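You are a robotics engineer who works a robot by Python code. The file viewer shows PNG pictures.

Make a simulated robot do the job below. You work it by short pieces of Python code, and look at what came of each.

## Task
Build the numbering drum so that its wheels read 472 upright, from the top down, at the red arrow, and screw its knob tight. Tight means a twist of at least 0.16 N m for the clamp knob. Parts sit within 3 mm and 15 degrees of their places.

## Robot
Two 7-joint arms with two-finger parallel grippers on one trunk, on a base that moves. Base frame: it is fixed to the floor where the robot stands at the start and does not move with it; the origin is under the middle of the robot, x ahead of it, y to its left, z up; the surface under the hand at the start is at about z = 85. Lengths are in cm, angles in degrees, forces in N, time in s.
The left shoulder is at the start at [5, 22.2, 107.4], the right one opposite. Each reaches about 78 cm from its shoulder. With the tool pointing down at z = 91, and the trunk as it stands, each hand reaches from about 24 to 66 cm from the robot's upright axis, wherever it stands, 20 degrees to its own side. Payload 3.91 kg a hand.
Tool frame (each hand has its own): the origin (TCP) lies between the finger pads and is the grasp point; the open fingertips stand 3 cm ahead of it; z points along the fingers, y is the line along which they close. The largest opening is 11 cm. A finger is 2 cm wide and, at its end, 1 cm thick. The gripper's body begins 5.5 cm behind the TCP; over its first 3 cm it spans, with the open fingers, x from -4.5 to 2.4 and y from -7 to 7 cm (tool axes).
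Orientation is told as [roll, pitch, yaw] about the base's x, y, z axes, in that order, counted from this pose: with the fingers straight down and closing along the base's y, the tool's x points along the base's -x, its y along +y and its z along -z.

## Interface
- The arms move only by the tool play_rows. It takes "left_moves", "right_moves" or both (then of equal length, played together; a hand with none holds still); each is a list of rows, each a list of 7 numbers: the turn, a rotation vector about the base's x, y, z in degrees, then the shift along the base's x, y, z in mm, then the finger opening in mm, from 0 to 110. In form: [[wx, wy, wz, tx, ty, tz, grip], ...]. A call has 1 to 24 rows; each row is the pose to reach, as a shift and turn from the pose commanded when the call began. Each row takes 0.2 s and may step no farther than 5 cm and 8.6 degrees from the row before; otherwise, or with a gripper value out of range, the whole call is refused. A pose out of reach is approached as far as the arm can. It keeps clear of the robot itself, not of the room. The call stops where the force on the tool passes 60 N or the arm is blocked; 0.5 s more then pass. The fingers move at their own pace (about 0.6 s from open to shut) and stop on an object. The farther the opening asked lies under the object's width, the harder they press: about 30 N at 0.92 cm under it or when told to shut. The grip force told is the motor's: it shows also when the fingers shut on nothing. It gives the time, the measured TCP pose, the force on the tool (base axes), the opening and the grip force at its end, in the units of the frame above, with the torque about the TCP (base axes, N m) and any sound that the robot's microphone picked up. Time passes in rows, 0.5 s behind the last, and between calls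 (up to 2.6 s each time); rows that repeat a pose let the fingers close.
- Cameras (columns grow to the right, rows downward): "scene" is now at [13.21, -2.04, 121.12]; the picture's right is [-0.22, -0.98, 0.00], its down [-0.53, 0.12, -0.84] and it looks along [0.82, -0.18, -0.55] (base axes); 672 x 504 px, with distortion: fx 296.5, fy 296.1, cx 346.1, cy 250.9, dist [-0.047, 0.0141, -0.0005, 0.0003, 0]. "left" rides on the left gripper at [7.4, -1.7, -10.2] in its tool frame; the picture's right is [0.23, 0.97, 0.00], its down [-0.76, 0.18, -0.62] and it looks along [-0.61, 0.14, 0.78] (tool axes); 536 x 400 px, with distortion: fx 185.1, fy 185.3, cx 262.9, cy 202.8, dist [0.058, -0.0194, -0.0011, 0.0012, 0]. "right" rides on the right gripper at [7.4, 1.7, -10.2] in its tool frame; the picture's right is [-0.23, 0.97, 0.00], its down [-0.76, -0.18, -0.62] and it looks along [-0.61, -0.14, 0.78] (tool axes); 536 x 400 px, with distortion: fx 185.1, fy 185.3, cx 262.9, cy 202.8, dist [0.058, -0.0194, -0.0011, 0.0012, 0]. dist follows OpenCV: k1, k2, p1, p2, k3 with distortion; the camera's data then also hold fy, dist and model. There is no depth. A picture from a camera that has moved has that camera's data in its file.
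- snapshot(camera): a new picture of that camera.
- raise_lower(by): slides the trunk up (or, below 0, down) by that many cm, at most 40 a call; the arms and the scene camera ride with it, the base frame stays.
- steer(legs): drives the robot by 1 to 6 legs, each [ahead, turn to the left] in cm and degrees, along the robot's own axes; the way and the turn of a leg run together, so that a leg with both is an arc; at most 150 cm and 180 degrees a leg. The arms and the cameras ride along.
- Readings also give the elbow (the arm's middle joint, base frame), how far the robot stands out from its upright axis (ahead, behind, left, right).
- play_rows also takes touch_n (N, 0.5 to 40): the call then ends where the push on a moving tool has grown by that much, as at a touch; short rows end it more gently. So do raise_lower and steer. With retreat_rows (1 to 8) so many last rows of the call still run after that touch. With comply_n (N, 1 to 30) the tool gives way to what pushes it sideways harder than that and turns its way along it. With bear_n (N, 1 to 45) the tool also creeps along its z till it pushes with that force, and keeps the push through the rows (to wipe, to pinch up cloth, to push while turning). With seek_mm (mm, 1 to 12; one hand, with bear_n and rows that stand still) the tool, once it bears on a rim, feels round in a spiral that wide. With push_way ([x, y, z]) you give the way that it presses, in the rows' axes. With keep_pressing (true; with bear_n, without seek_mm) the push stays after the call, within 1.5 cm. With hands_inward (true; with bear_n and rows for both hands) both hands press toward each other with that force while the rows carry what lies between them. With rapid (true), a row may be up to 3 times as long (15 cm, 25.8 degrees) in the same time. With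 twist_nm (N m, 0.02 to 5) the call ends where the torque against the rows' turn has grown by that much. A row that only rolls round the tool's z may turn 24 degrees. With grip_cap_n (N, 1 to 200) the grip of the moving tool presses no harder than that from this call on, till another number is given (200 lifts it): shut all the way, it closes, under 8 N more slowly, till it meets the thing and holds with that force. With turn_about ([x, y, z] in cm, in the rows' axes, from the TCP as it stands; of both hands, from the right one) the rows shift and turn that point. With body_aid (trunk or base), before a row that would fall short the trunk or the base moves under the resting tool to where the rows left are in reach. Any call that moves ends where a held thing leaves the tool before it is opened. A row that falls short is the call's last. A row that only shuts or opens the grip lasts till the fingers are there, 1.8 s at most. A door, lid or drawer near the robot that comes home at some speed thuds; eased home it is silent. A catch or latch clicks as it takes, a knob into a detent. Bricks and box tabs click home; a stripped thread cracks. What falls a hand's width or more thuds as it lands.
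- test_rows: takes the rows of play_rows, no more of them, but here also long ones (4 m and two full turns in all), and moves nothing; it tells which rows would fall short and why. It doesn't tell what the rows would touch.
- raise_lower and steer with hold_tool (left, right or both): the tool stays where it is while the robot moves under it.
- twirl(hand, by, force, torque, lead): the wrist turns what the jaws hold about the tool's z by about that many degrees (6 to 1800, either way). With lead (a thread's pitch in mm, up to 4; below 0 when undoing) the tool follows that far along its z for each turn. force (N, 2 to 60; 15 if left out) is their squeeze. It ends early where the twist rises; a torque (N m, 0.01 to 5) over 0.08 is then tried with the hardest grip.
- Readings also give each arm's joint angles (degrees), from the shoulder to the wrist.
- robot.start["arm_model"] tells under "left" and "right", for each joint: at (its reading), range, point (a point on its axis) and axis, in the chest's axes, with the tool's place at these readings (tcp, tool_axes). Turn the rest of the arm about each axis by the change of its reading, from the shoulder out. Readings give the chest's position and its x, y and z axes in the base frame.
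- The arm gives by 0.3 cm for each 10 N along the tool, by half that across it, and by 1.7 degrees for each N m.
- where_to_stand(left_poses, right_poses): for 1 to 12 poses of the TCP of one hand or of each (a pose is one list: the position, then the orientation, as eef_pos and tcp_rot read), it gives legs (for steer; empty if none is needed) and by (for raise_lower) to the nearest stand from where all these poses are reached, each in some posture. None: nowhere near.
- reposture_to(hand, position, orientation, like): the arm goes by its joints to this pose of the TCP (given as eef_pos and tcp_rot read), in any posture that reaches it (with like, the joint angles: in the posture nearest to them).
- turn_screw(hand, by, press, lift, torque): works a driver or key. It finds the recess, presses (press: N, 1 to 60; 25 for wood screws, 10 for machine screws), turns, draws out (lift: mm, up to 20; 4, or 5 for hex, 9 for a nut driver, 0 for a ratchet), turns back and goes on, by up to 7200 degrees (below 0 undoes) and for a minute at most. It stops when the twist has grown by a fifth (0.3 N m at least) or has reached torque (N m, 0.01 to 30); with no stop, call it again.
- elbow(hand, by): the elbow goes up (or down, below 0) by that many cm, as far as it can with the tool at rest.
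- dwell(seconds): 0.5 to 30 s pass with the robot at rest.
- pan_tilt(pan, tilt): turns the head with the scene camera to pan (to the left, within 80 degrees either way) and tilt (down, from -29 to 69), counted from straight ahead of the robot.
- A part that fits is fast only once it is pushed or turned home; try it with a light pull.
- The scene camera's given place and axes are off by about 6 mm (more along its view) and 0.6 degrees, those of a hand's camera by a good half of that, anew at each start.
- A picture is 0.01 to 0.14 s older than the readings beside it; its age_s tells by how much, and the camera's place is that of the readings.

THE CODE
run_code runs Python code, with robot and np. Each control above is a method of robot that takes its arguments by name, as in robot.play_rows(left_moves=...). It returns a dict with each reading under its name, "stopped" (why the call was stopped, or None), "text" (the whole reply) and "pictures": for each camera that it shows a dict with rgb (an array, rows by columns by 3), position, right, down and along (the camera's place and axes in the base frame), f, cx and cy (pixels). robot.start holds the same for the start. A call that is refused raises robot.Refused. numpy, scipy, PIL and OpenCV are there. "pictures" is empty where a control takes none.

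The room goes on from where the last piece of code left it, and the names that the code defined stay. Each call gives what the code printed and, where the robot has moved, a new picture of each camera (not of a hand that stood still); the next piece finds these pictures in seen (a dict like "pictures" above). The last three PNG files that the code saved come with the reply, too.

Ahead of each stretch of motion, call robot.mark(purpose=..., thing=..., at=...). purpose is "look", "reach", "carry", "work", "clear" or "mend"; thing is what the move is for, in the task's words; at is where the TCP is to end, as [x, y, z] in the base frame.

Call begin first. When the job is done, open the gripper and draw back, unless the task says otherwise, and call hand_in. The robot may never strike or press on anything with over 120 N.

Request:
begin()

```text
The code runs in /workdir/runs/start0.
clock: 0.0
left_eef_pos: [39.22, 9.45, 115.92]
left_tcp_rot: [-0.1, -0.1, 0.1]
left_wrist_force: [1.1, 0.1, -0.1]
left_moment: [0.0, 0.01, -0.01]
left_finger_gap: 11.01
left_finger_force: 0.0
left_joint angles: [127.8, 26.0, -88.6, 85.7, -56.1, 109.1, -113.9]
left_elbow: [27.03, 33.43, 124.32]
right_eef_pos: [39.67, -24.56, 119.79]
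right_tcp_rot: [0.0, 0.0, -0.2]
right_wrist_force: [0.3, 0.5, 0.5]
right_moment: [0.0, 0.01, -0.02]
right_finger_gap: 10.99
right_finger_force: 0.1
right_joint angles: [141.7, 42.4, -104.8, 82.5, -54.2, 115.2, -136.7]
right_elbow: [19.67, -40.74, 125.38]
trunk travel left (down, up): [-31.6, 16.6]
robot x, y, heading: [0.19, -0.26, 0.0]
stands out: [44.4, 29.3, 39.6, 47.7]
chest position: [-0.0, 0.03, 107.54]
chest axes: [[1.0, 0.0, 0.0], [0.0, 1.0, 0.0], [0.0, 0.0, 1.0]]
head pan, tilt: [-12.5, 33.2]
at 0 s; pictures: scene, right, left
```

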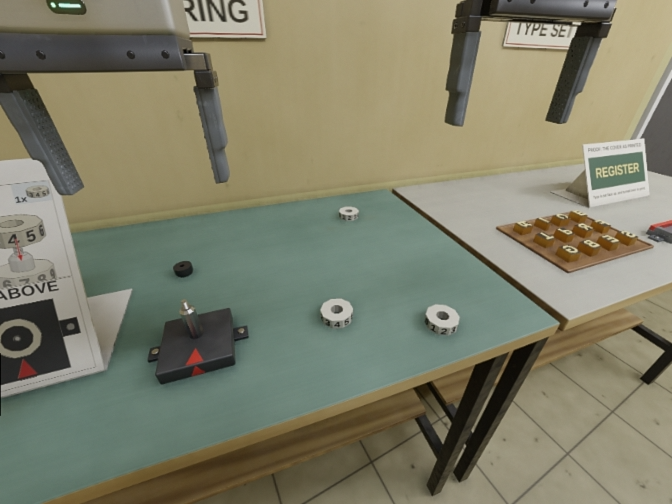

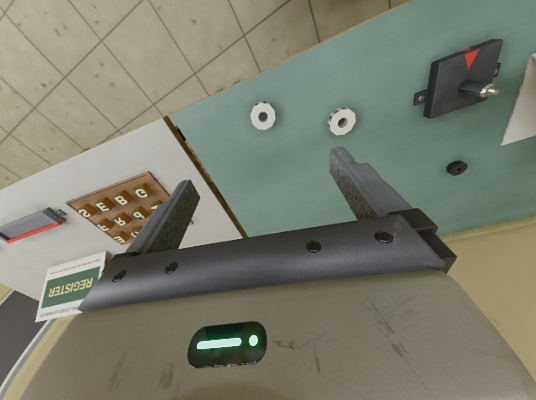

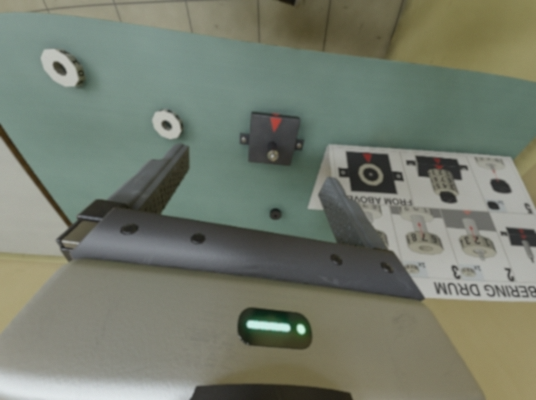

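```python
import cv2, json
from PIL import Image
S=robot.start
print(S.keys())
for k,v in S['pictures'].items():
    print(k,{a:(b if a!='rgb' else b.shape) for a,b in v.items()})
print(S['arm_model'])
def crop(p,x0,y0,x1,y1,s,name,rot=False):
    im=p['rgb'][y0:y1,x0:x1]
    im=cv2.resize(im,None,fx=s,fy=s,interpolation=cv2.INTER_CUBIC)
    if rot: im=im[::-1,::-1]
    Image.fromarray(np.ascontiguousarray(im)).save(name)
crop(S['pictures']['left'],300,130,536,310,5,'a.png',True)
crop(S['pictures']['scene'],120,180,480,400,4,'b.png')
```

```text
dict_keys(['stopped', 'text', 'clock', 'left_eef_pos', 'left_tcp_rot', 'left_wrist_force', 'left_moment', 'left_finger_gap', 'left_finger_force', 'left_joint angles', 'left_elbow', 'right_eef_pos', 'right_tcp_rot', 'right_wrist_force', 'right_moment', 'right_finger_gap', 'right_finger_force', 'right_joint angles', 'right_elbow', 'trunk travel left (down, up)', 'robot x, y, heading', 'stands out', 'chest position', 'chest axes', 'head pan, tilt', 'pictures', 'arm_model'])
scene {'position': array([ 13.21,  -2.04, 121.12]), 'right': array([-0.2161, -0.9764,  0.    ]), 'down': array([-0.5345,  0.1183, -0.8369]), 'along': array([ 0.8171, -0.1808, -0.5474]), 'f': 296.5, 'cx': 346.1, 'cy': 250.9, 'fy': 296.1, 'dist': array([-0.047 ,  0.0141, -0.0005,  0.0003,  0.    ]), 'model': 'radial', 'age_s': 0.054, 'rgb': (504, 672, 3)}
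right {'position': array([ 32.13, -22.62, 130.03]), 'right': array([ 2.291e-01,  9.734e-01, -4.000e-04]), 'down': array([ 0.7602, -0.1786,  0.6248]), 'along': array([ 0.608 , -0.1434, -0.7808]), 'f': 185.1, 'cx': 262.9, 'cy': 202.8, 'fy': 185.3, 'dist': array([ 0.058 , -0.0194, -0.0011,  0.0012,  0.    ]), 'model': 'radial', 'age_s': 0.029, 'rgb': (400, 536, 3)}
left {'position': array([ 31.8 ,   7.94, 126.07]), 'right': array([-0.2307,  0.973 , -0.    ]), 'down': array([0.7599, 0.1802, 0.6245]), 'along': array([ 0.6077,  0.1441, -0.781 ]), 'f': 185.1, 'cx': 262.9, 'cy': 202.8, 'fy': 185.3, 'dist': array([ 0.058 , -0.0194, -0.0011,  0.0012,  0.    ]), 'model': 'radial', 'age_s': 0.024, 'rgb': (400, 536, 3)}
{'left': {'at': [127.79, 26.01, -88.59, 85.74, -56.08, 109.11, -113.86], 'range': [[-66.0, 170.0], [-23.0, 147.0], [-147.0, 147.0], [2.0, 144.0], [-164.0, 164.0], [-115.0, 115.0], [-172.0, 172.0]], 'point': [[5.0, 15.78, 0.0], [5.0, 22.22, 0.0], [11.34, 26.14, 4.92], [26.8, 33.48, 16.96], [31.7, 26.53, 21.04], [39.2, 9.62, 27.47], [39.21, 9.62, 21.97]], 'axis': [[0.0, -1.0, 0.0], [-0.6128, 0.0, 0.7903], [-0.7102, -0.4386, -0.5507], [0.6211, -0.0221, -0.7834], [-0.3833, 0.8634, -0.3282], [0.9139, 0.406, 0.0007], [-0.001, 0.0005, 1.0]], 'slides': [False, False, False, False, False, False, False], 'tcp': [39.22, 9.61, 8.47], 'tool_axes': [[-1.0, -0.0016, -0.001], [-0.0016, 1.0, -0.0005], [0.001, -0.0005, -1.0]]}, 'right': {'at': [141.73, 42.36, -104.82, 82.47, -54.24, 115.16, -136.69], 'range': [[-66.0, 170.0], [-23.0, 147.0], [-147.0, 147.0], [2.0, 144.0], [-164.0, 164.0], [-115.0, 115.0], [-172.0, 172.0]], 'point': [[5.0, -15.78, 0.0], [5.0, -22.22, 0.0], [9.09, -28.24, 5.18], [19.83, -40.85, 17.97], [26.65, -36.65, 22.96], [39.55, -24.51, 31.3], [39.56, -24.51, 25.8]],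 'axis': [[0.0, -1.0, 0.0], [0.7851, 0.0, -0.6194], [0.4577, -0.6737, 0.5802], [-0.6523, 0.189, 0.734], [0.6589, 0.62, 0.4259], [-0.6852, 0.7284, -0.0003], [0.0008, 0.0003, -1.0]], 'slides': [False, False, False, False, False, False, False], 'tcp': [39.57, -24.51, 12.3], 'tool_axes': [[-1.0, 0.0011, -0.0008], [0.0011, 1.0, 0.0004], [0.0008, 0.0003, -1.0]]}}
at 0 s; pictures: a.png, b.png
```

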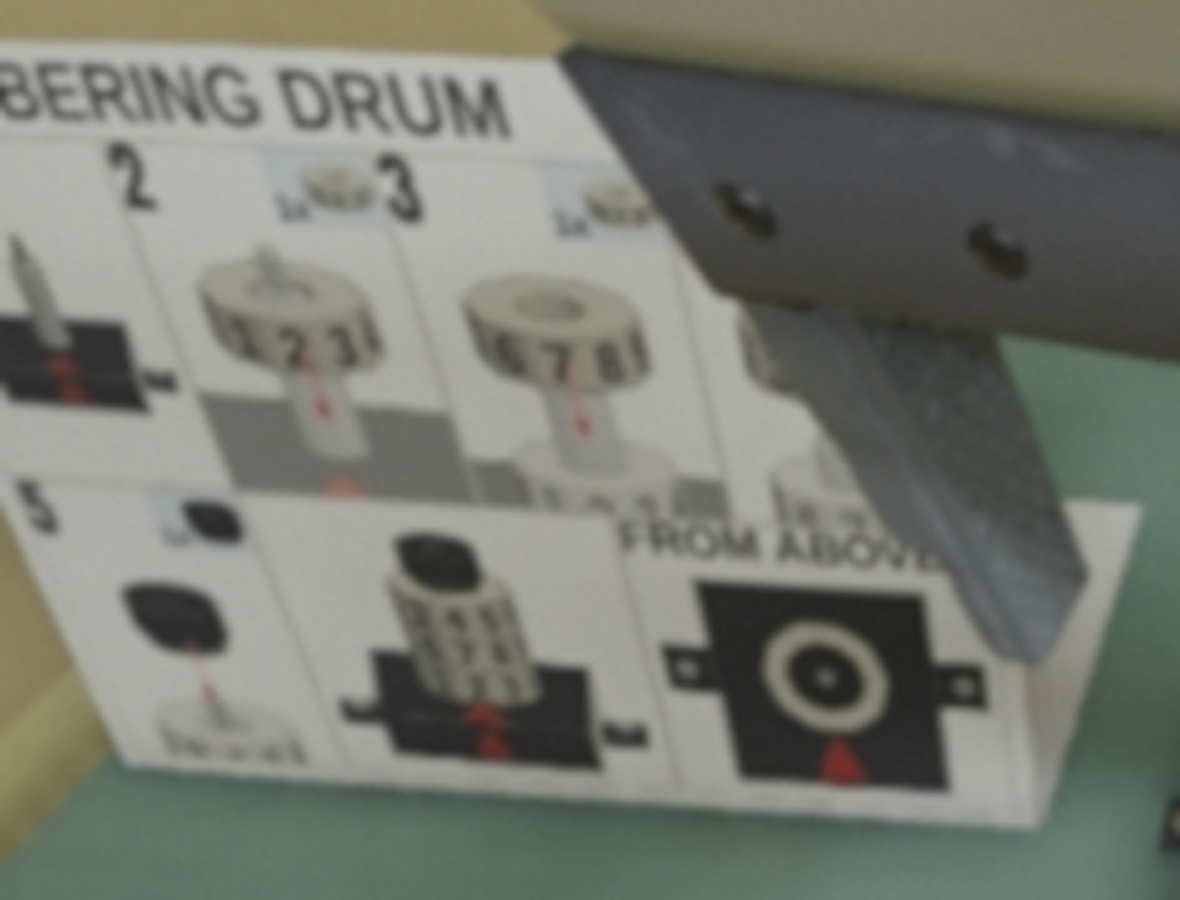

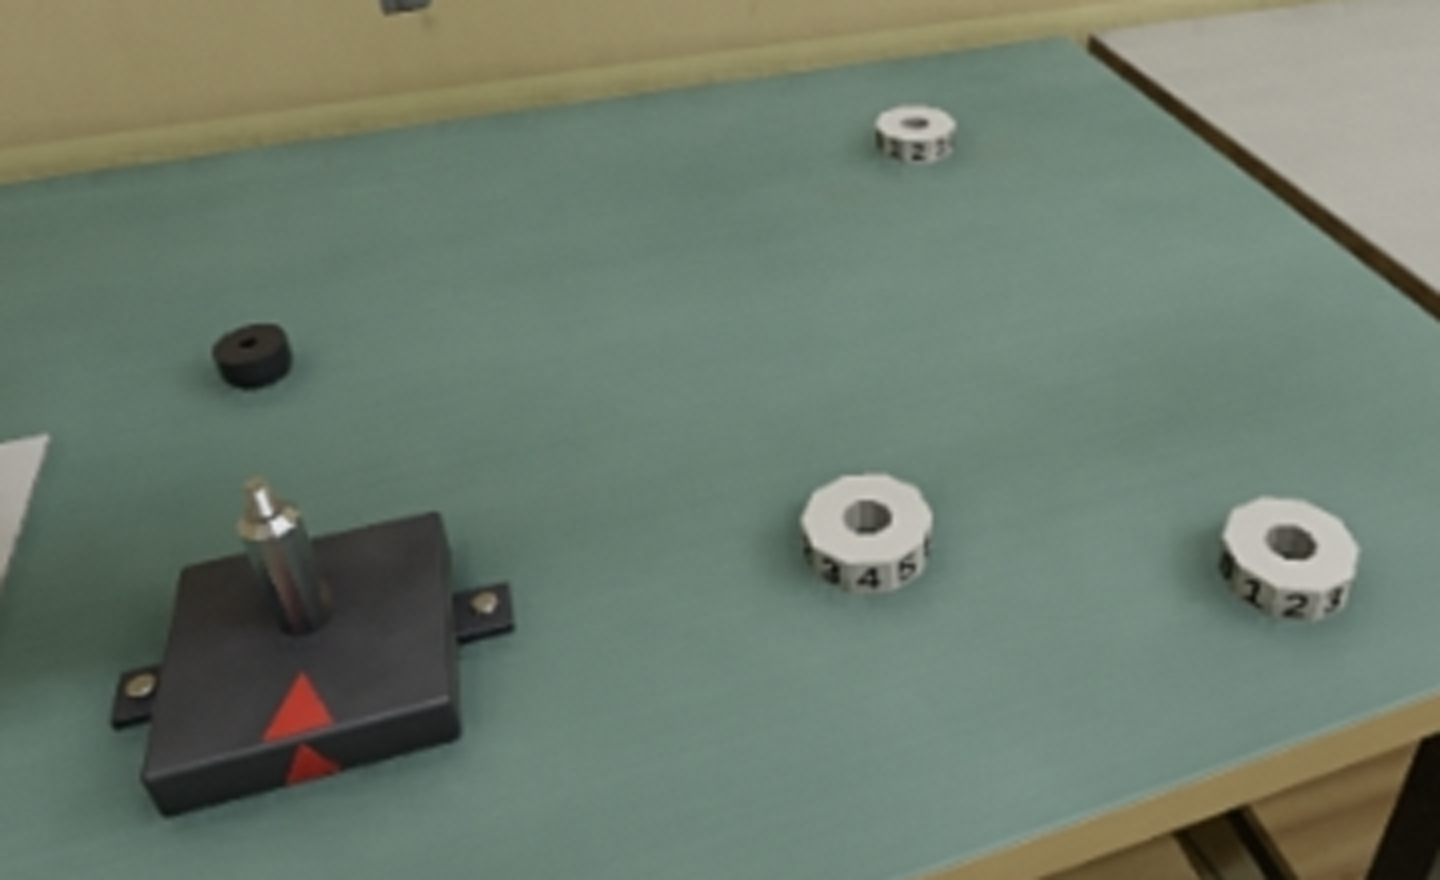

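```python
def K(p): return np.array([[p['f'],0,p['cx']],[0,p['fy'],p['cy']],[0,0,1.]])
def Rm(p):
    R=np.array([p['right'],p['down'],p['along']],float)
    u,s,vt=np.linalg.svd(R); return u@vt
def ray(p,u,v):
    n=cv2.undistortPointsIter(np.array([[[u,v]]],float),K(p),np.array(p['dist'],float),None,None,(3,100,1e-9))[0,0]
    d=Rm(p).T@np.array([n[0],n[1],1.]); return np.array(p['position'],float),d/np.linalg.norm(d)
def onz(p,u,v,z):
    o,d=ray(p,u,v); return o+d*(z-o[2])/d[2]
def proj(p,P):
    P=np.atleast_2d(np.array(P,float)); Q=(P-p['position'])@Rm(p).T
    return cv2.projectPoints(Q,np.zeros(3),np.zeros(3),K(p),np.array(p['dist'],float))[0][:,0]
def tri(obs):
    A=np.zeros((3,3));b=np.zeros(3)
    for p,u,v in obs:
        o,d=ray(p,u,v);M=np.eye(3)-np.outer(d,d);A+=M;b+=M@o
    X=np.linalg.solve(A,b)
    return X,[np.round(proj(p,X)[0]-[u,v],1) for p,u,v in obs]
P0=S['pictures']
def zoom(p,u,v,r,s,grid=True):
    u=int(round(u));v=int(round(v))
    im=cv2.copyMakeBorder(p['rgb'],r,r,r,r,cv2.BORDER_CONSTANT)[v:v+2*r,u:u+2*r]
    im=cv2.resize(im,None,fx=s,fy=s,interpolation=cv2.INTER_CUBIC).copy()
    if grid:
        for a in range((u-r)//10*10+10,u+r,10):
            x=int((a-(u-r)+.5)*s);cv2.line(im,(x,0),(x,8),(255,255,0),1);cv2.putText(im,str(a),(x-12,20),0,.4,(255,255,0))
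        for a in range((v-r)//10*10+10,v+r,10):
            y=int((a-(v-r)+.5)*s);cv2.line(im,(0,y),(8,y),(255,255,0),1);cv2.putText(im,str(a),(10,y+4),0,.4,(255,255,0))
    return im
def save(ims,name,n=None):
    if n: 
        ims=list(ims)
        while len(ims)%n: ims.append(np.zeros_like(ims[0]))
        im=np.vstack([np.hstack(ims[i:i+n]) for i in range(0,len(ims),n)])
    else: im=np.hstack(ims)
    Image.fromarray(im).save(name)
sc,L,R=P0['scene'],P0['left'],P0['right']
save([zoom(sc,337,313,25,9),zoom(sc,442,319,25,9),zoom(sc,349,213,25,9),zoom(R,342,121,25,9),zoom(R,263,116,25,9),zoom(R,457,168,25,9),zoom(L,167,124,25,9),zoom(L,62,68,25,9),zoom(L,276,213,25,9)],'a.png',3)
save([zoom(sc,198,340,55,7),zoom(R,460,80,55,7),zoom(L,272,138,55,7),zoom(sc,183,268,55,7)],'b.png',2)
```

```text
at 0 s; pictures: a.png, b.png
```

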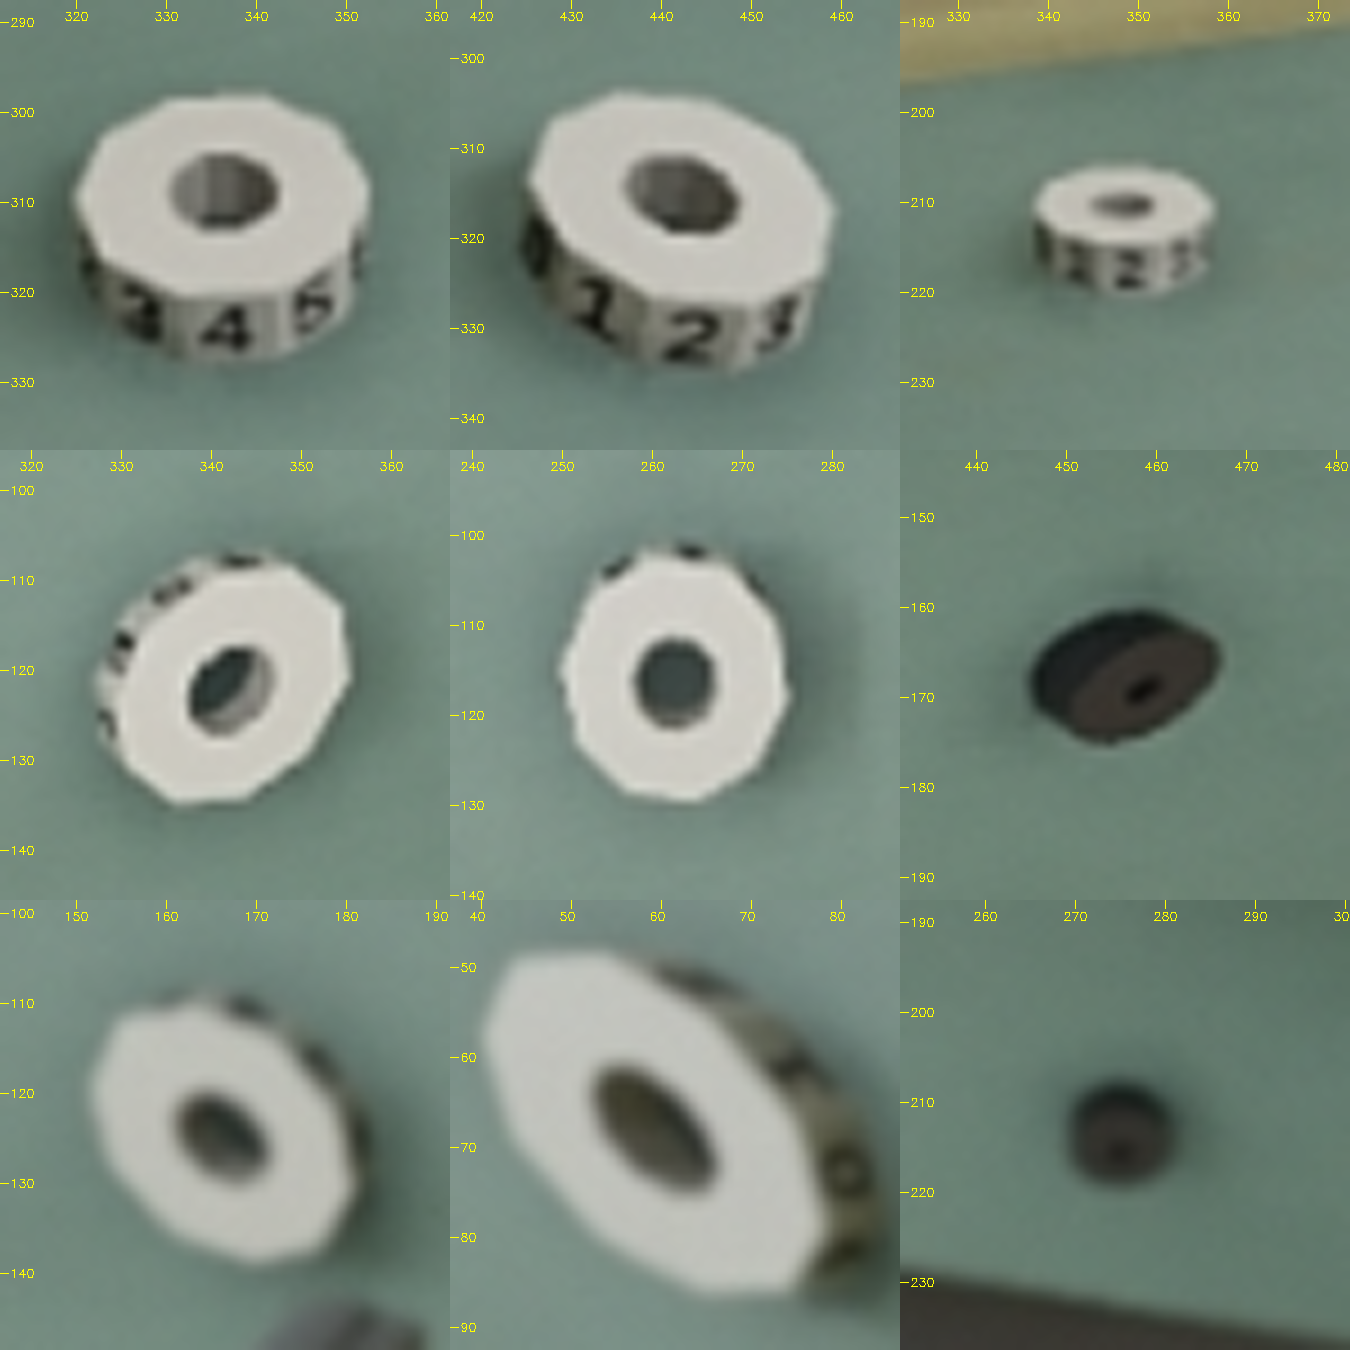

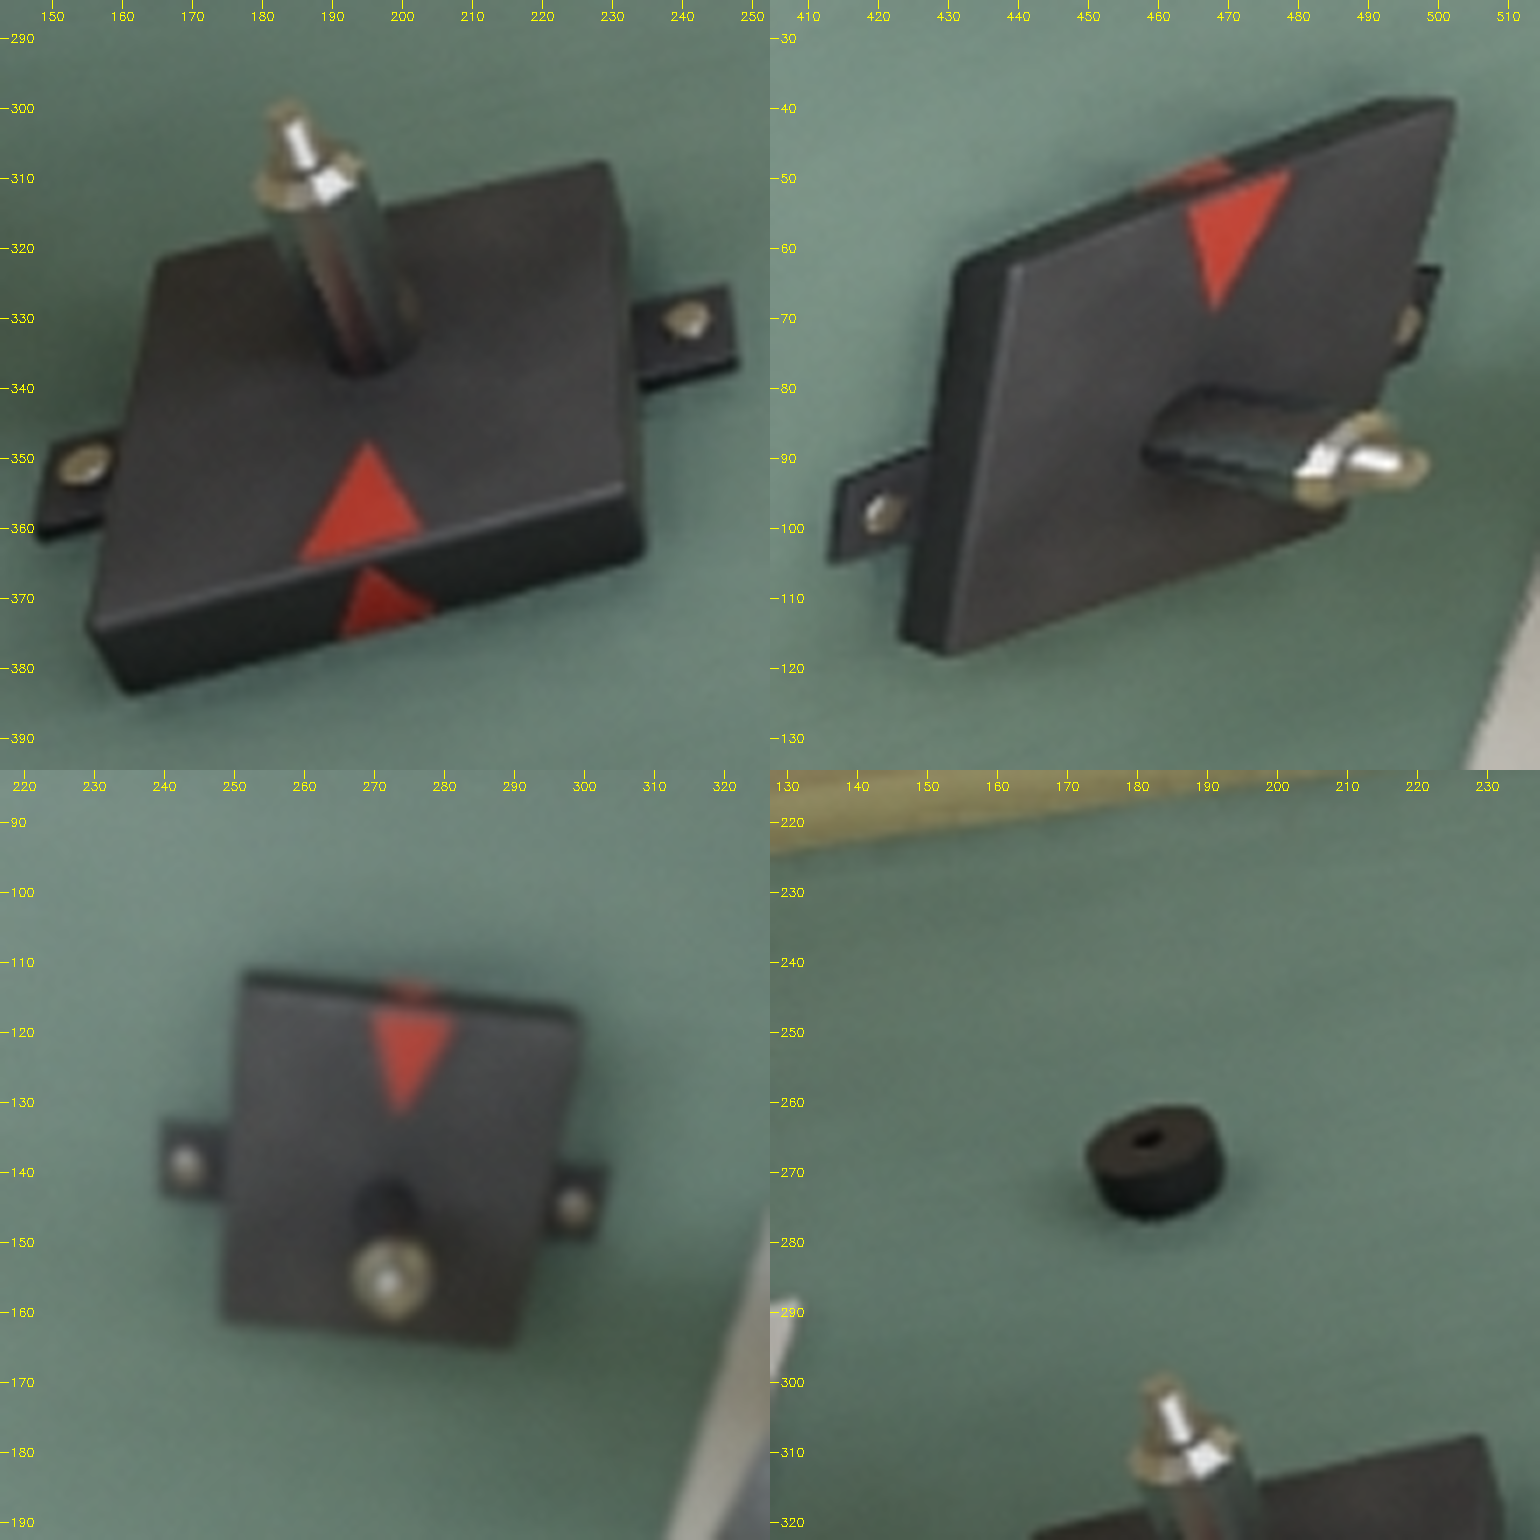

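```python
pts={
'A':[(sc,336.3,308.8),(R,342.2,122.2),(L,166.2,124.8)],
'B':[(sc,442.3,315.1),(R,262.5,116.4),(L,59.3,67.9)],
'knob':[(sc,181.4,265.3),(R,458.6,169.1),(L,275,215.3)],
'arrowtip':[(sc,195,347.3),(R,468,69.5),(L,273.8,132.3)],
'arrL':[(sc,184.8,365.2),(R,479.3,48.6),(L,281.8,118)],
'arrR':[(sc,203,360),(R,464,54.3),(L,269.3,117.2)],
'FL':[(sc,155,374),(R,502.3,39.3),(L,299.8,119)],
'FR':[(sc,232,353.5),(R,439.5,62.5),(L,251,114)],
'BL':[(sc,165,321.5),(R,486.5,99),(L,290,165.3)],
'BR':[(sc,229.5,307.3),(R,430,118.5),(L,248,161.3)],
'scrL':[(sc,154.6,350.8),(L,298.5,144.8)],
'scrR':[(sc,240.7,330.2),(R,420.6,97.8),(L,243,138.7)],
'top':[(sc,183.5,301),(R,496.5,91),(L,272.5,158)],
}
X={}
for k,o in pts.items():
    X[k],e=tri(o);print(k,X[k].round(2),e)
zt=X['A'][2]
print('C',onz(sc,348.3,210.3,zt))
for u,v in [(319.7,309.5),(352.8,308.8),(330.4,308.8),(342.5,308.8)]: print(onz(sc,u,v,zt))
for z in (84.5,85,85.5):print(onz(sc,336.5,327.7,z),onz(sc,336.5,320,zt))
```

```text
A [47.76 -8.31 86.7 ] [array([1.6, 0.9]), array([ 1. , -0.8]), array([0.1, 1.5])]
B [ 42.6  -24.83  86.61] [array([3.4, 1.2]), array([ 1.7, -0.4]), array([0.9, 2.5])]
knob [66.28 19.71 86.83] [array([0.4, 0.1]), array([-0. , -0.8]), array([0.1, 0.8])]
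arrowtip [43.64 12.84 87.56] [array([-0.6,  1.1]), array([ 0.7, -0.4]), array([-0.9,  0.7])]
arrL [40.73 13.57 87.61] [array([-0.7,  1.5]), array([ 1.1, -0.5]), array([-1.2,  0.9])]
arrR [41.06 11.24 87.69] [array([-0.1,  1.3]), array([ 1.1, -0.2]), array([-0.8,  0.6])]
FL [40.12 17.04 87.59] [array([-0.5,  1.5]), array([ 1.2, -0.5]), array([-1.1,  0.9])]
FR [41.4   7.63 87.54] [array([-0.5,  1.9]), array([ 1.2, -0.1]), array([-1.2,  0.7])]
BL [49.91 18.46 87.43] [array([-0.6,  0.8]), array([ 0.5, -0.4]), array([-0.7,  0.6])]
BR [51.26  8.94 87.3 ] [array([-0.3,  0.6]), array([ 0.3, -0.6]), array([-0.5,  0.8])]
scrL [45.12 18.9  86.64] [array([-0.9,  0.4]), array([-0.6,  0.1])]
scrR [47.06  7.01 85.94] [array([0.6, 1.1]), array([ 1. , -0.8]), array([-0.5,  1.2])]
top [46.12 13.01 94.13] [array([-0.9,  0.6]), array([ 0.2, -0.5]), array([-0.8,  0.7])]
C [ 83.93473753 -18.2960034   86.69908733]
[48.44563069 -5.42624414 86.69908733]
[ 47.44145876 -10.73662976  86.69908733]
[48.23094811 -7.15968618 86.69908733]
[47.80535182 -9.09222707 86.69908733]
[45.98978027 -7.70047639 84.5       ] [45.58112795 -7.66263044 86.69908733]
[45.54221364 -7.62318971 85.        ] [45.58112795 -7.66263044 86.69908733]
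[45.094647   -7.54590303 85.5       ] [45.58112795 -7.66263044 86.69908733]
at 0 s; pictures: none, as the robot has not moved
```

```python
for n,(u,v) in dict(fr=(559,324),f1=(300,412),f2=(40,493),br=(391,190),b1=(80,232)).items(): print(n,onz(sc,u,v,85).round(1))
for n,(u,v) in dict(leg1=(435,493),leg2=(461,481)).items(): print(n,onz(sc,u,v,0).round(1))
print(robot.where_to_stand(right_poses=[[84,-18.3,88.3,0,0,0]]))
print(robot.where_to_stand(right_poses=[[84,-18.3,88.3,0,0,0],[45.8,13,97,0,0,0]]))
print(robot.where_to_stand(right_poses=[[82,-18.3,88.3,0,-30,0]]))
print(robot.where_to_stand(right_poses=[[82,-18.3,88.3,0,-45,0]]))
print(robot.where_to_stand(left_poses=[[66.3,19.7,88.3,0,0,0]]))
```

```text
fr [ 38.1 -43.4  85. ]
f1 [33.1 -0.7 85. ]
f2 [30.2 25.8 85. ]
br [ 99.4 -36.1  85. ]
b1 [90.3 50.4 85. ]
leg1 [ 42.2 -39.    0. ]
leg2 [ 43.3 -49.3   0. ]
{'stopped': None, 'text': 'legs: [[0.0, -45.0], [21.21, 0.0], [0.0, 135.0]]\nby: 0.0', 'legs': [[0.0, -45.0], [21.21, 0.0], [0.0, 135.0]], 'by': 0.0, 'pictures': {}}
{'stopped': None, 'text': 'legs: [[15.0, 0.0], [0.0, 30.0]]\nby: 0.0', 'legs': [[15.0, 0.0], [0.0, 30.0]], 'by': 0.0, 'pictures': {}}
{'stopped': None, 'text': 'legs: [[15.0, 0.0], [0.0, 15.0]]\nby: 0.0', 'legs': [[15.0, 0.0], [0.0, 15.0]], 'by': 0.0, 'pictures': {}}
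{'stopped': None, 'text': 'legs: [[15.0, 0.0], [0.0, 15.0]]\nby: 0.0', 'legs': [[15.0, 0.0], [0.0, 15.0]], 'by': 0.0, 'pictures': {}}
{'stopped': None, 'text': 'legs: [[15.0, 0.0]]\nby: 0.0', 'legs': [[15.0, 0.0]], 'by': 0.0, 'pictures': {}}
at 0 s; pictures: scene
```

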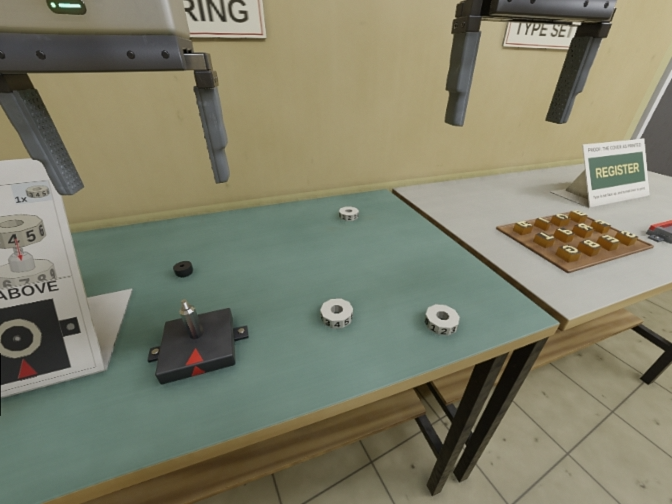

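```python
robot.mark(purpose="look",thing="instruction card and the floor at the table",at=S['left_eef_pos'])
r=robot.pan_tilt(pan=35,tilt=35)
print(r['text'])
pc=r['pictures']['scene'] if r['pictures'] else robot.snapshot(camera='scene')['pictures']['scene']
crop(pc,0,0,672,504,2,'a.png')
r=robot.pan_tilt(pan=0,tilt=62)
pd=r['pictures']['scene']
```

```text
clock: 1.6
left_eef_pos: [39.22, 9.45, 115.92]
left_tcp_rot: [-0.1, -0.1, 0.1]
left_wrist_force: [0.2, -0.6, 0.1]
left_moment: [-0.02, 0.01, 0.03]
left_finger_gap: 11.01
left_finger_force: 0.0
left_joint angles: [127.8, 26.0, -88.6, 85.7, -56.1, 109.1, -113.9]
left_elbow: [27.03, 33.43, 124.32]
right_eef_pos: [39.67, -24.55, 119.79]
right_tcp_rot: [0.0, -0.1, -0.2]
right_wrist_force: [0.5, 0.2, 1.2]
right_moment: [0.02, 0.03, 0.03]
right_finger_gap: 10.99
right_finger_force: 0.1
right_joint angles: [141.7, 42.4, -104.8, 82.5, -54.2, 115.2, -136.7]
right_elbow: [19.67, -40.74, 125.38]
trunk travel left (down, up): [-31.6, 16.6]
robot x, y, heading: [0.19, -0.26, 0.0]
stands out: [44.4, 29.3, 39.6, 47.7]
chest position: [-0.0, 0.03, 107.54]
chest axes: [[1.0, 0.0, 0.0], [0.0, 1.0, 0.0], [0.0, 0.0, 1.0]]
head pan, tilt: [35.1, 35.0]
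Traceback (most recent call last):
  File "code5", line 8, in <module>
    pd=r['pictures']['scene']
       ~~~~~~~~~~~~~^^^^^^^^^
KeyError: 'scene'
at 3 s; pictures: scene, a.png
```

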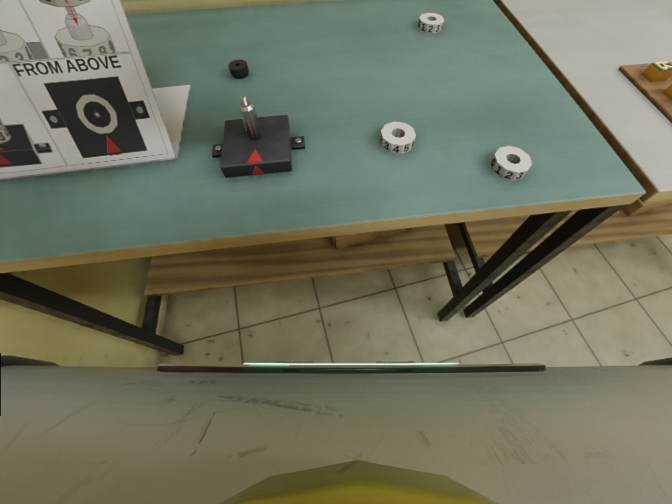

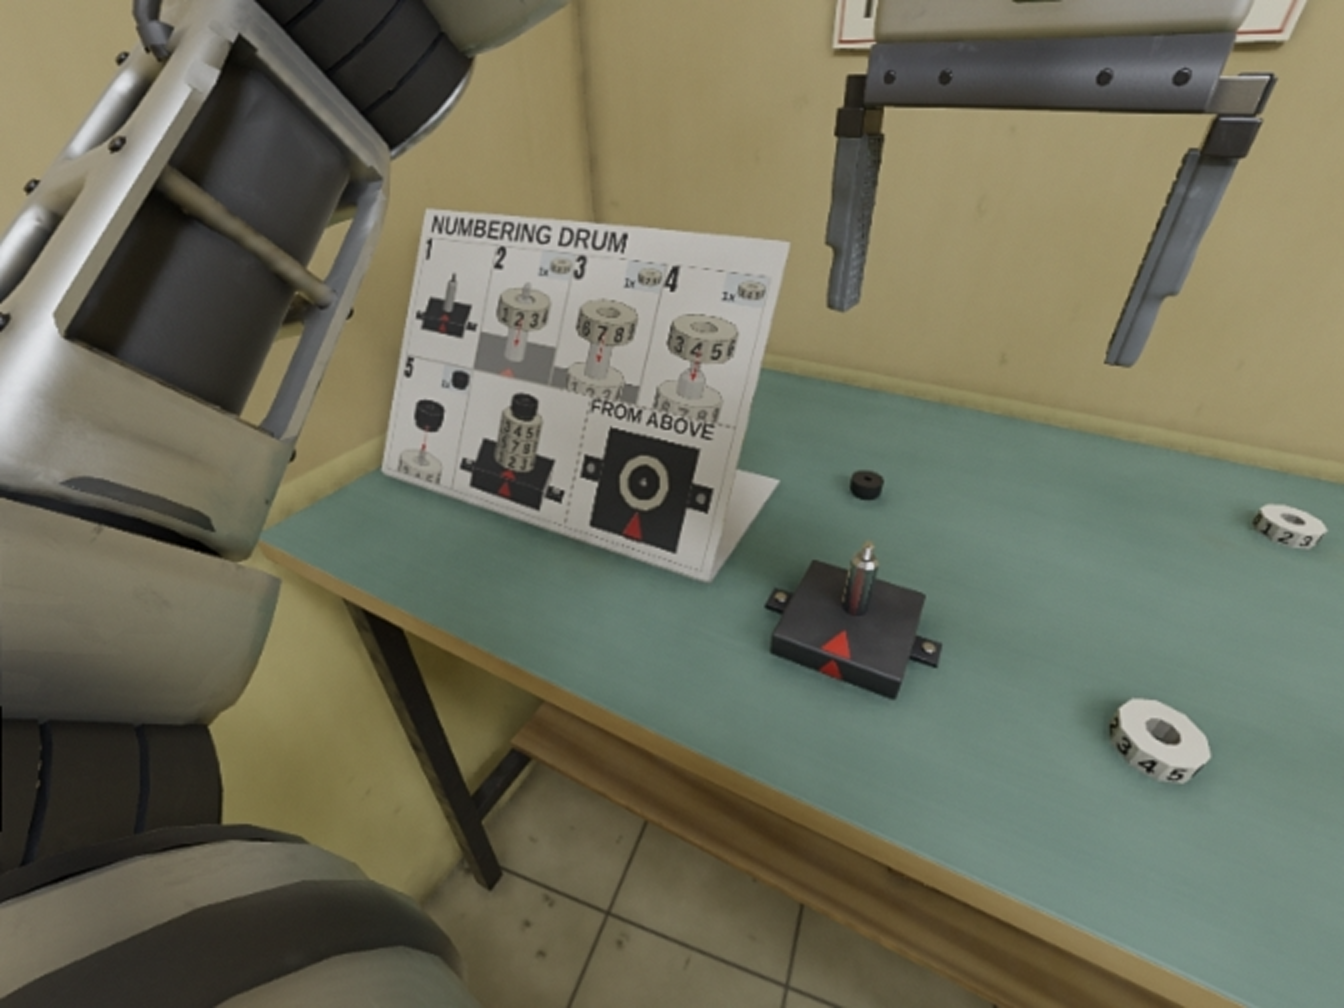

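```python
pd=seen['scene']
print(pd['position'],pd['along'],pc['position'])
for u in (60,160,350,545,640):
    print(u,[onz(pd,u,365,z).round(1) for z in (110,100,85,30,0)])
print('edge',onz(pd,5,262,85),onz(pd,340,225,85),onz(pd,644,192,85))
print('legs',onz(pd,180,354,0),onz(pd,442,321,0))
print('card',onz(pd,178,158,85),onz(pd,190,85,85),onz(pc,355,291,85),onz(pc,390,241,85),onz(pc,191,236,85))
print('card top',tri([(pc,395,120.5),(sc,41,159)]))
from scipy.spatial.transform import Rotation as Ro
from scipy.optimize import least_squares
AM=S['arm_model']
def fk(h,q):
    m=AM[h];T=np.eye(4);pts=[]
    for i in range(7):
        a=np.array(m['axis'][i]);a/=np.linalg.norm(a);p=np.array(m['point'][i])
        pts.append(T[:3,:3]@p+T[:3,3])
        Rr=Ro.from_rotvec(a*np.radians(q[i]-m['at'][i])).as_matrix()
        M=np.eye(4);M[:3,:3]=Rr;M[:3,3]=p-Rr@p;T=T@M
    return T[:3,:3]@np.array(m['tcp'])+T[:3,3],T[:3,:3]@np.array(m['tool_axes']).T,np.array(pts)
R0=np.diag([-1.,1,-1])
def Rt(rpy): return Ro.from_euler('xyz',rpy,degrees=True).as_matrix()@R0
def ik(h,pos,Rw,stand,q0=None,cz=107.54):
    Rb=Ro.from_euler('z',stand[2],degrees=True).as_matrix()
    p=Rb.T@(np.array(pos)-[stand[0],stand[1],cz]);Rr=Rb.T@Rw
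    rg=np.array(AM[h]['range']);q0=np.array(AM[h]['at'] if q0 is None else q0,float)
    q0=np.clip(q0,rg[:,0]+1,rg[:,1]-1)
    def f(q):
        a,b,_=fk(h,q)
        return np.r_[a-p,20*Ro.from_matrix(b@Rr.T).as_rotvec(),0.0005*(q-q0),0.01*np.maximum(0,15-np.minimum(q-rg[:,0],rg[:,1]-q))]
    s=least_squares(f,q0,bounds=(rg[:,0],rg[:,1]))
    return s.x.round(0),np.linalg.norm(s.fun[:6]).round(2),(Rb@fk(h,s.x)[2][3]+[stand[0],stand[1],cz]).round(0)
for st in [(0,0,0),(10,0,15),(12,0,25),(13,0,30)]:
    print(st)
    for n,h,p,o in [('B','right',[42.6,-24.8,88.3],[0,0,0]),('A','right',[47.8,-8.3,88.3],[0,0,90]),('C','right',[84,-18.3,88.3],[0,0,0]),('C20','right',[83.2,-18.3,88.3],[0,-20,0]),('S','right',[45.8,13,98],[0,0,8]),('S','right',[45.8,13,90.6],[0,0,8]),('K','left',[66.3,19.7,88.3],[0,0,0]),('K','right',[66.3,19.7,88.3],[0,0,30]),('S','left',[45.8,13,97],[0,0,0])]:
        print(' ',n,h,*ik(h,p,Rt(o),st))
```

```text
[ 1.0700e+01 -1.0000e-02  1.1701e+02] [ 4.690e-01 -5.000e-04 -8.832e-01] [ 11.6    5.33 120.84]
60 [array([ 11.5,   6.5, 110. ]), array([ 12.5,  15.9, 100. ]), array([14.2, 29.9, 85. ]), array([20.1, 81.4, 30. ]), array([ 23.4, 109.4,   0. ])]
160 [array([ 11.5,   4.2, 110. ]), array([ 12.6,  10.2, 100. ]), array([14.3, 19.2, 85. ]), array([20.6, 52.3, 30. ]), array([24. , 70.4,  0. ])]
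350 [array([ 1.15e+01, -1.00e-01,  1.10e+02]), array([ 12.7,  -0.2, 100. ]), array([14.5, -0.4, 85. ]), array([21. , -1.1, 30. ]), array([24.6, -1.5,  0. ])]
545 [array([ 11.5,  -4.5, 110. ]), array([ 12.6, -10.9, 100. ]), array([ 14.3, -20.6,  85. ]), array([ 20.4, -56. ,  30. ]), array([ 23.8, -75.3,   0. ])]
640 [array([ 11.4,  -6.7, 110. ]), array([ 12.5, -16.3, 100. ]), array([ 14.1, -30.7,  85. ]), array([ 20. , -83.5,  30. ]), array([  23.2, -112.3,   -0. ])]
edge [26.14747923 42.48777991 85.        ] [31.4642602  0.7497214 85.       ] [ 37.11025773 -42.34221265  85.        ]
legs [28.07958972 63.64331419  0.        ] [ 41.02901905 -38.34945076   0.        ]
card [43.49940472 25.15093675 85.        ] [61.56368354 28.03876652 85.        ] [44.23486959 26.30293167 85.        ] [62.15246983 28.92444303 85.        ] [37.84553468 67.29598117 85.        ]
card top (array([ 57.77243092,  28.08965713, 110.91982232]), [array([ 0. , -0.2]), array([0.1, 0.3])])
(0, 0, 0)
  B right [ 113.   53. -120.  108.  -80.   76. -130.] 0.0 [ 23. -45. 114.]
  A right [ 119.   18. -129.  108.  -90.   55. -172.] 8.05 [ 31. -30. 120.]
  C right [  88.    1.  -94.    8.  -89.   60. -172.] 15.1 [ 35. -21. 107.]
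  C20 right [  88.    1. -105.    8.  -80.   49. -171.] 10.19 [ 35. -21. 106.]
  S right [ 104.  -15.  -92.   50.  -76.   94. -122.] 0.0 [ 32. -12. 114.]
  S right [  94.  -14.  -92.   54.  -85.   90. -120.] 0.0 [ 33. -13. 110.]
  K left [  90.    3.  -91.   10.  -90.   86. -172.] 1.94 [ 35.  22. 107.]
  K right [  88.  -23.  -90.   20.  -93.   67. -166.] 11.75 [ 32.  -9. 107.]
  S left [ 109.   33. -100.   95.  -74.   89. -120.] 0.0 [ 30.  37. 116.]
(10, 0, 15)
  B right [ 123.   97. -122.  143.  -92.   93. -118.] 0.0 [ 27. -49. 106.]
  A right [ 103.   50. -105.  130.  -90.   82. -172.] 2.11 [ 46. -36. 112.]
  C right [  90.   19.  -91.   11.  -90.   83. -172.] 3.47 [ 50. -20. 107.]
  C20 right [  98.   32. -118.   42.  -76.   62. -156.] 0.0 [ 49. -27. 110.]
  S right [ 122.    7. -108.   94.  -58.   76.  -95.] 0.0 [ 46. -15. 123.]
  S right [ 113.    6. -111.   97.  -68.   71.  -90.] 0.0 [ 48. -14. 118.]
  K left [  91.   -2.  -94.   33.  -86.   89. -160.] 0.0 [ 39.  28. 108.]
  K right [  90.  -22.  -96.    8.  -84.   87. -165.] 1.42 [ 43.  -1. 107.]
  S left [ 110.   22.  -96.  105.  -72.   87. -114.] 0.0 [ 33.  39. 117.]
(12, 0, 25)
  B right [  61.  119.  -70.  144.  -81.   77. -129.] 2.84 [ 27. -47. 114.]
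  A right [  98.   68.  -99.  140.  -90.   87. -172.] 0.42 [ 49. -37. 109.]
  C right [  91.   37.  -94.   25.  -87.   89. -168.] 0.01 [ 55. -22. 108.]
  C20 right [ 108.   55. -123.   68.  -86.   61. -143.] 0.0 [ 52. -32. 112.]
  S right [ 125.   18. -110.  107.  -59.   74.  -84.] 0.0 [ 51. -15. 124.]
  S right [ 115.   17. -112.  110.  -71.   70.  -79.] 0.0 [ 53. -13. 119.]
  K left [  90.  -22.  -91.   11.  -89.   89. -172.] 0.39 [ 37.  22. 107.]
  K right [  99.    3. -113.   47.  -68.   80. -145.] 0.0 [ 53.  -5. 112.]
  S left [ 110.   11.  -95.  100.  -71.   86. -118.] 0.0 [ 31.  38. 117.]
(13, 0, 30)
  B right [  63.  131.  -77.  144.  -78.   74. -138.] 4.08 [ 27. -45. 116.]
  A right [  83.   76.  -83.  144.  -90.   92. -172.] 0.58 [ 51. -37. 107.]
  C right [  96.   53. -104.   45.  -81.   86. -159.] 0.0 [ 56. -27. 109.]
  C20 right [ 113.   67. -126.   77.  -91.   62. -139.] 0.0 [ 53. -33. 112.]
  S right [ 127.   23. -111.  113.  -59.   74.  -79.] 0.0 [ 53. -14. 124.]
  S right [ 116.   23. -113.  116.  -73.   69.  -73.] 0.0 [ 56. -12. 119.]
  K left [  90.  -23.  -90.   18.  -90.   87. -169.] 1.2 [ 36.  23. 107.]
  K right [ 102.   13. -114.   61.  -69.   78. -137.] 0.0 [ 56.  -7. 113.]
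  S left [ 110.    7.  -94.   98.  -71.   86. -120.] 0.0 [ 30.  37. 117.]
at 3 s; pictures: none, as the robot has not moved
```

```python
from scipy.ndimage import map_coordinates, gaussian_filter1d
def poly(c,rf,ang,n=10):
    a=np.radians(ang+180/n+np.arange(n)*360/n);Rr=rf/np.cos(np.pi/n)
    return np.c_[c[0]+Rr*np.cos(a),c[1]+Rr*np.sin(a),np.full(n,c[2])]
def samp(V,k=5,lo=.15,closed=True):
    t=np.linspace(lo,1-lo,k);W=np.roll(V,-1,0)
    if not closed: V=V[:-1];W=W[:-1]
    P=(V[:,None]*(1-t)[None,:,None]+W[:,None]*t[None,:,None]).reshape(-1,3)
    D=np.repeat(W-V,k,0);return P,D/np.linalg.norm(D,axis=1)[:,None]
def edges(p,P,D,w=2.5,ch=None,thr=6):
    uv=proj(p,P);t=proj(p,P+D*.01)-uv;t/=np.linalg.norm(t,axis=1)[:,None];n=np.c_[t[:,1],-t[:,0]]
    s=np.arange(-w-1,w+1.01,.1);xy=uv[:,None]+n[:,None]*s[None,:,None]
    im=p['rgb'].astype(float)
    g=np.stack([gaussian_filter1d(map_coordinates(im[...,c],[xy[...,1],xy[...,0]],order=3,mode='nearest'),4,axis=1,order=1)*10 for c in range(3)],-1)
    g=np.linalg.norm(g,axis=-1)/1.73;g[:,:10]=0;g[:,-10:]=0
    i=g.argmax(1);m=g.max(1);ok=(m>thr)&(i>11)&(i<len(s)-12)
    return uv+n*s[i][:,None],n,ok,m
def wheelpts(x,z):
    a,da=samp(poly([x[0],x[1],z],x[3],x[2]));b,db=samp(poly([x[0],x[1],z],x[4],x[2]),3,.2)
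    return np.r_[a,b],np.r_[da,db]
def fitwheel(p,x,z,ws=(3,2,1.5,1.2),mask=None):
    x=np.array(x,float)
    for w in ws:
        P,D=wheelpts(x,z);e,n,ok,m=edges(p,P,D,w)
        if mask is not None: ok&=mask(P)
        s=least_squares(lambda y:((proj(p,wheelpts(y,z)[0])-e)*n).sum(1)[ok],x,loss='soft_l1',f_scale=.2);x=s.x
    return x,np.sqrt(np.mean(s.fun**2)),ok.sum()
def overlay(p,Vs,r,s,c=None):
    c=np.round(proj(p,Vs[0]).mean(0) if c is None else c).astype(int);im=zoom(p,c[0],c[1],r,s)
    for V in Vs:
        q=(proj(p,V)-(c-r)+.5)*s-.5
        cv2.polylines(im,[np.round(q*16).astype(np.int32)],True,(255,0,255),1,cv2.LINE_AA,4)
    return im
def bestwheel(p,u,v,z):
    c=onz(p,u,v,z);return min([fitwheel(p,[c[0],c[1],a,2.55,.93],z) for a in (150,162,174)],key=lambda t:t[1])
ims=[]
for n,p,u,v in [('A sc',sc,336.3,308.8),('A pd',pd,398,133),('A R',R,342.2,122.2),('B sc',sc,442.3,315.1),('B pd',pd,513,158),('B R',R,262.5,116.4),('C sc',sc,348.3,210.3),('C pd',pd,432,18),('C pc',pc,647,260)]:
    x,e,k=bestwheel(p,u,v,86.7);print(n,x.round(2),round(e,2),k)
    ims.append(overlay(p,[poly([x[0],x[1],86.7],x[3],x[2]),poly([x[0],x[1],86.7],x[4],x[2]),poly([x[0],x[1],85],x[3],x[2])],25,9))
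save(ims,'a.png',3)
```

```text
A sc [ 48.01  -8.1  170.48   2.57   0.97] 0.22 79
A pd [ 46.69  -7.74 169.07   2.51   0.96] 0.21 79
A R [ 47.87  -8.53 135.34   2.64   0.99] 0.16 80
B sc [ 42.88 -24.36 159.87   2.56   0.96] 0.19 80
B pd [ 41.64 -23.67 160.78   2.5    0.95] 0.17 79
B R [ 42.61 -25.2  159.38   2.63   0.98] 0.11 80
C sc [ 83.9  -18.31 156.39   2.61   0.86] 0.16 79
C pd [ 81.62 -17.79 174.69   2.5    0.91] 0.21 76
C pc [ 83.38 -17.29 169.6    2.55   0.93] 0.2 79
at 3 s; pictures: a.png
```

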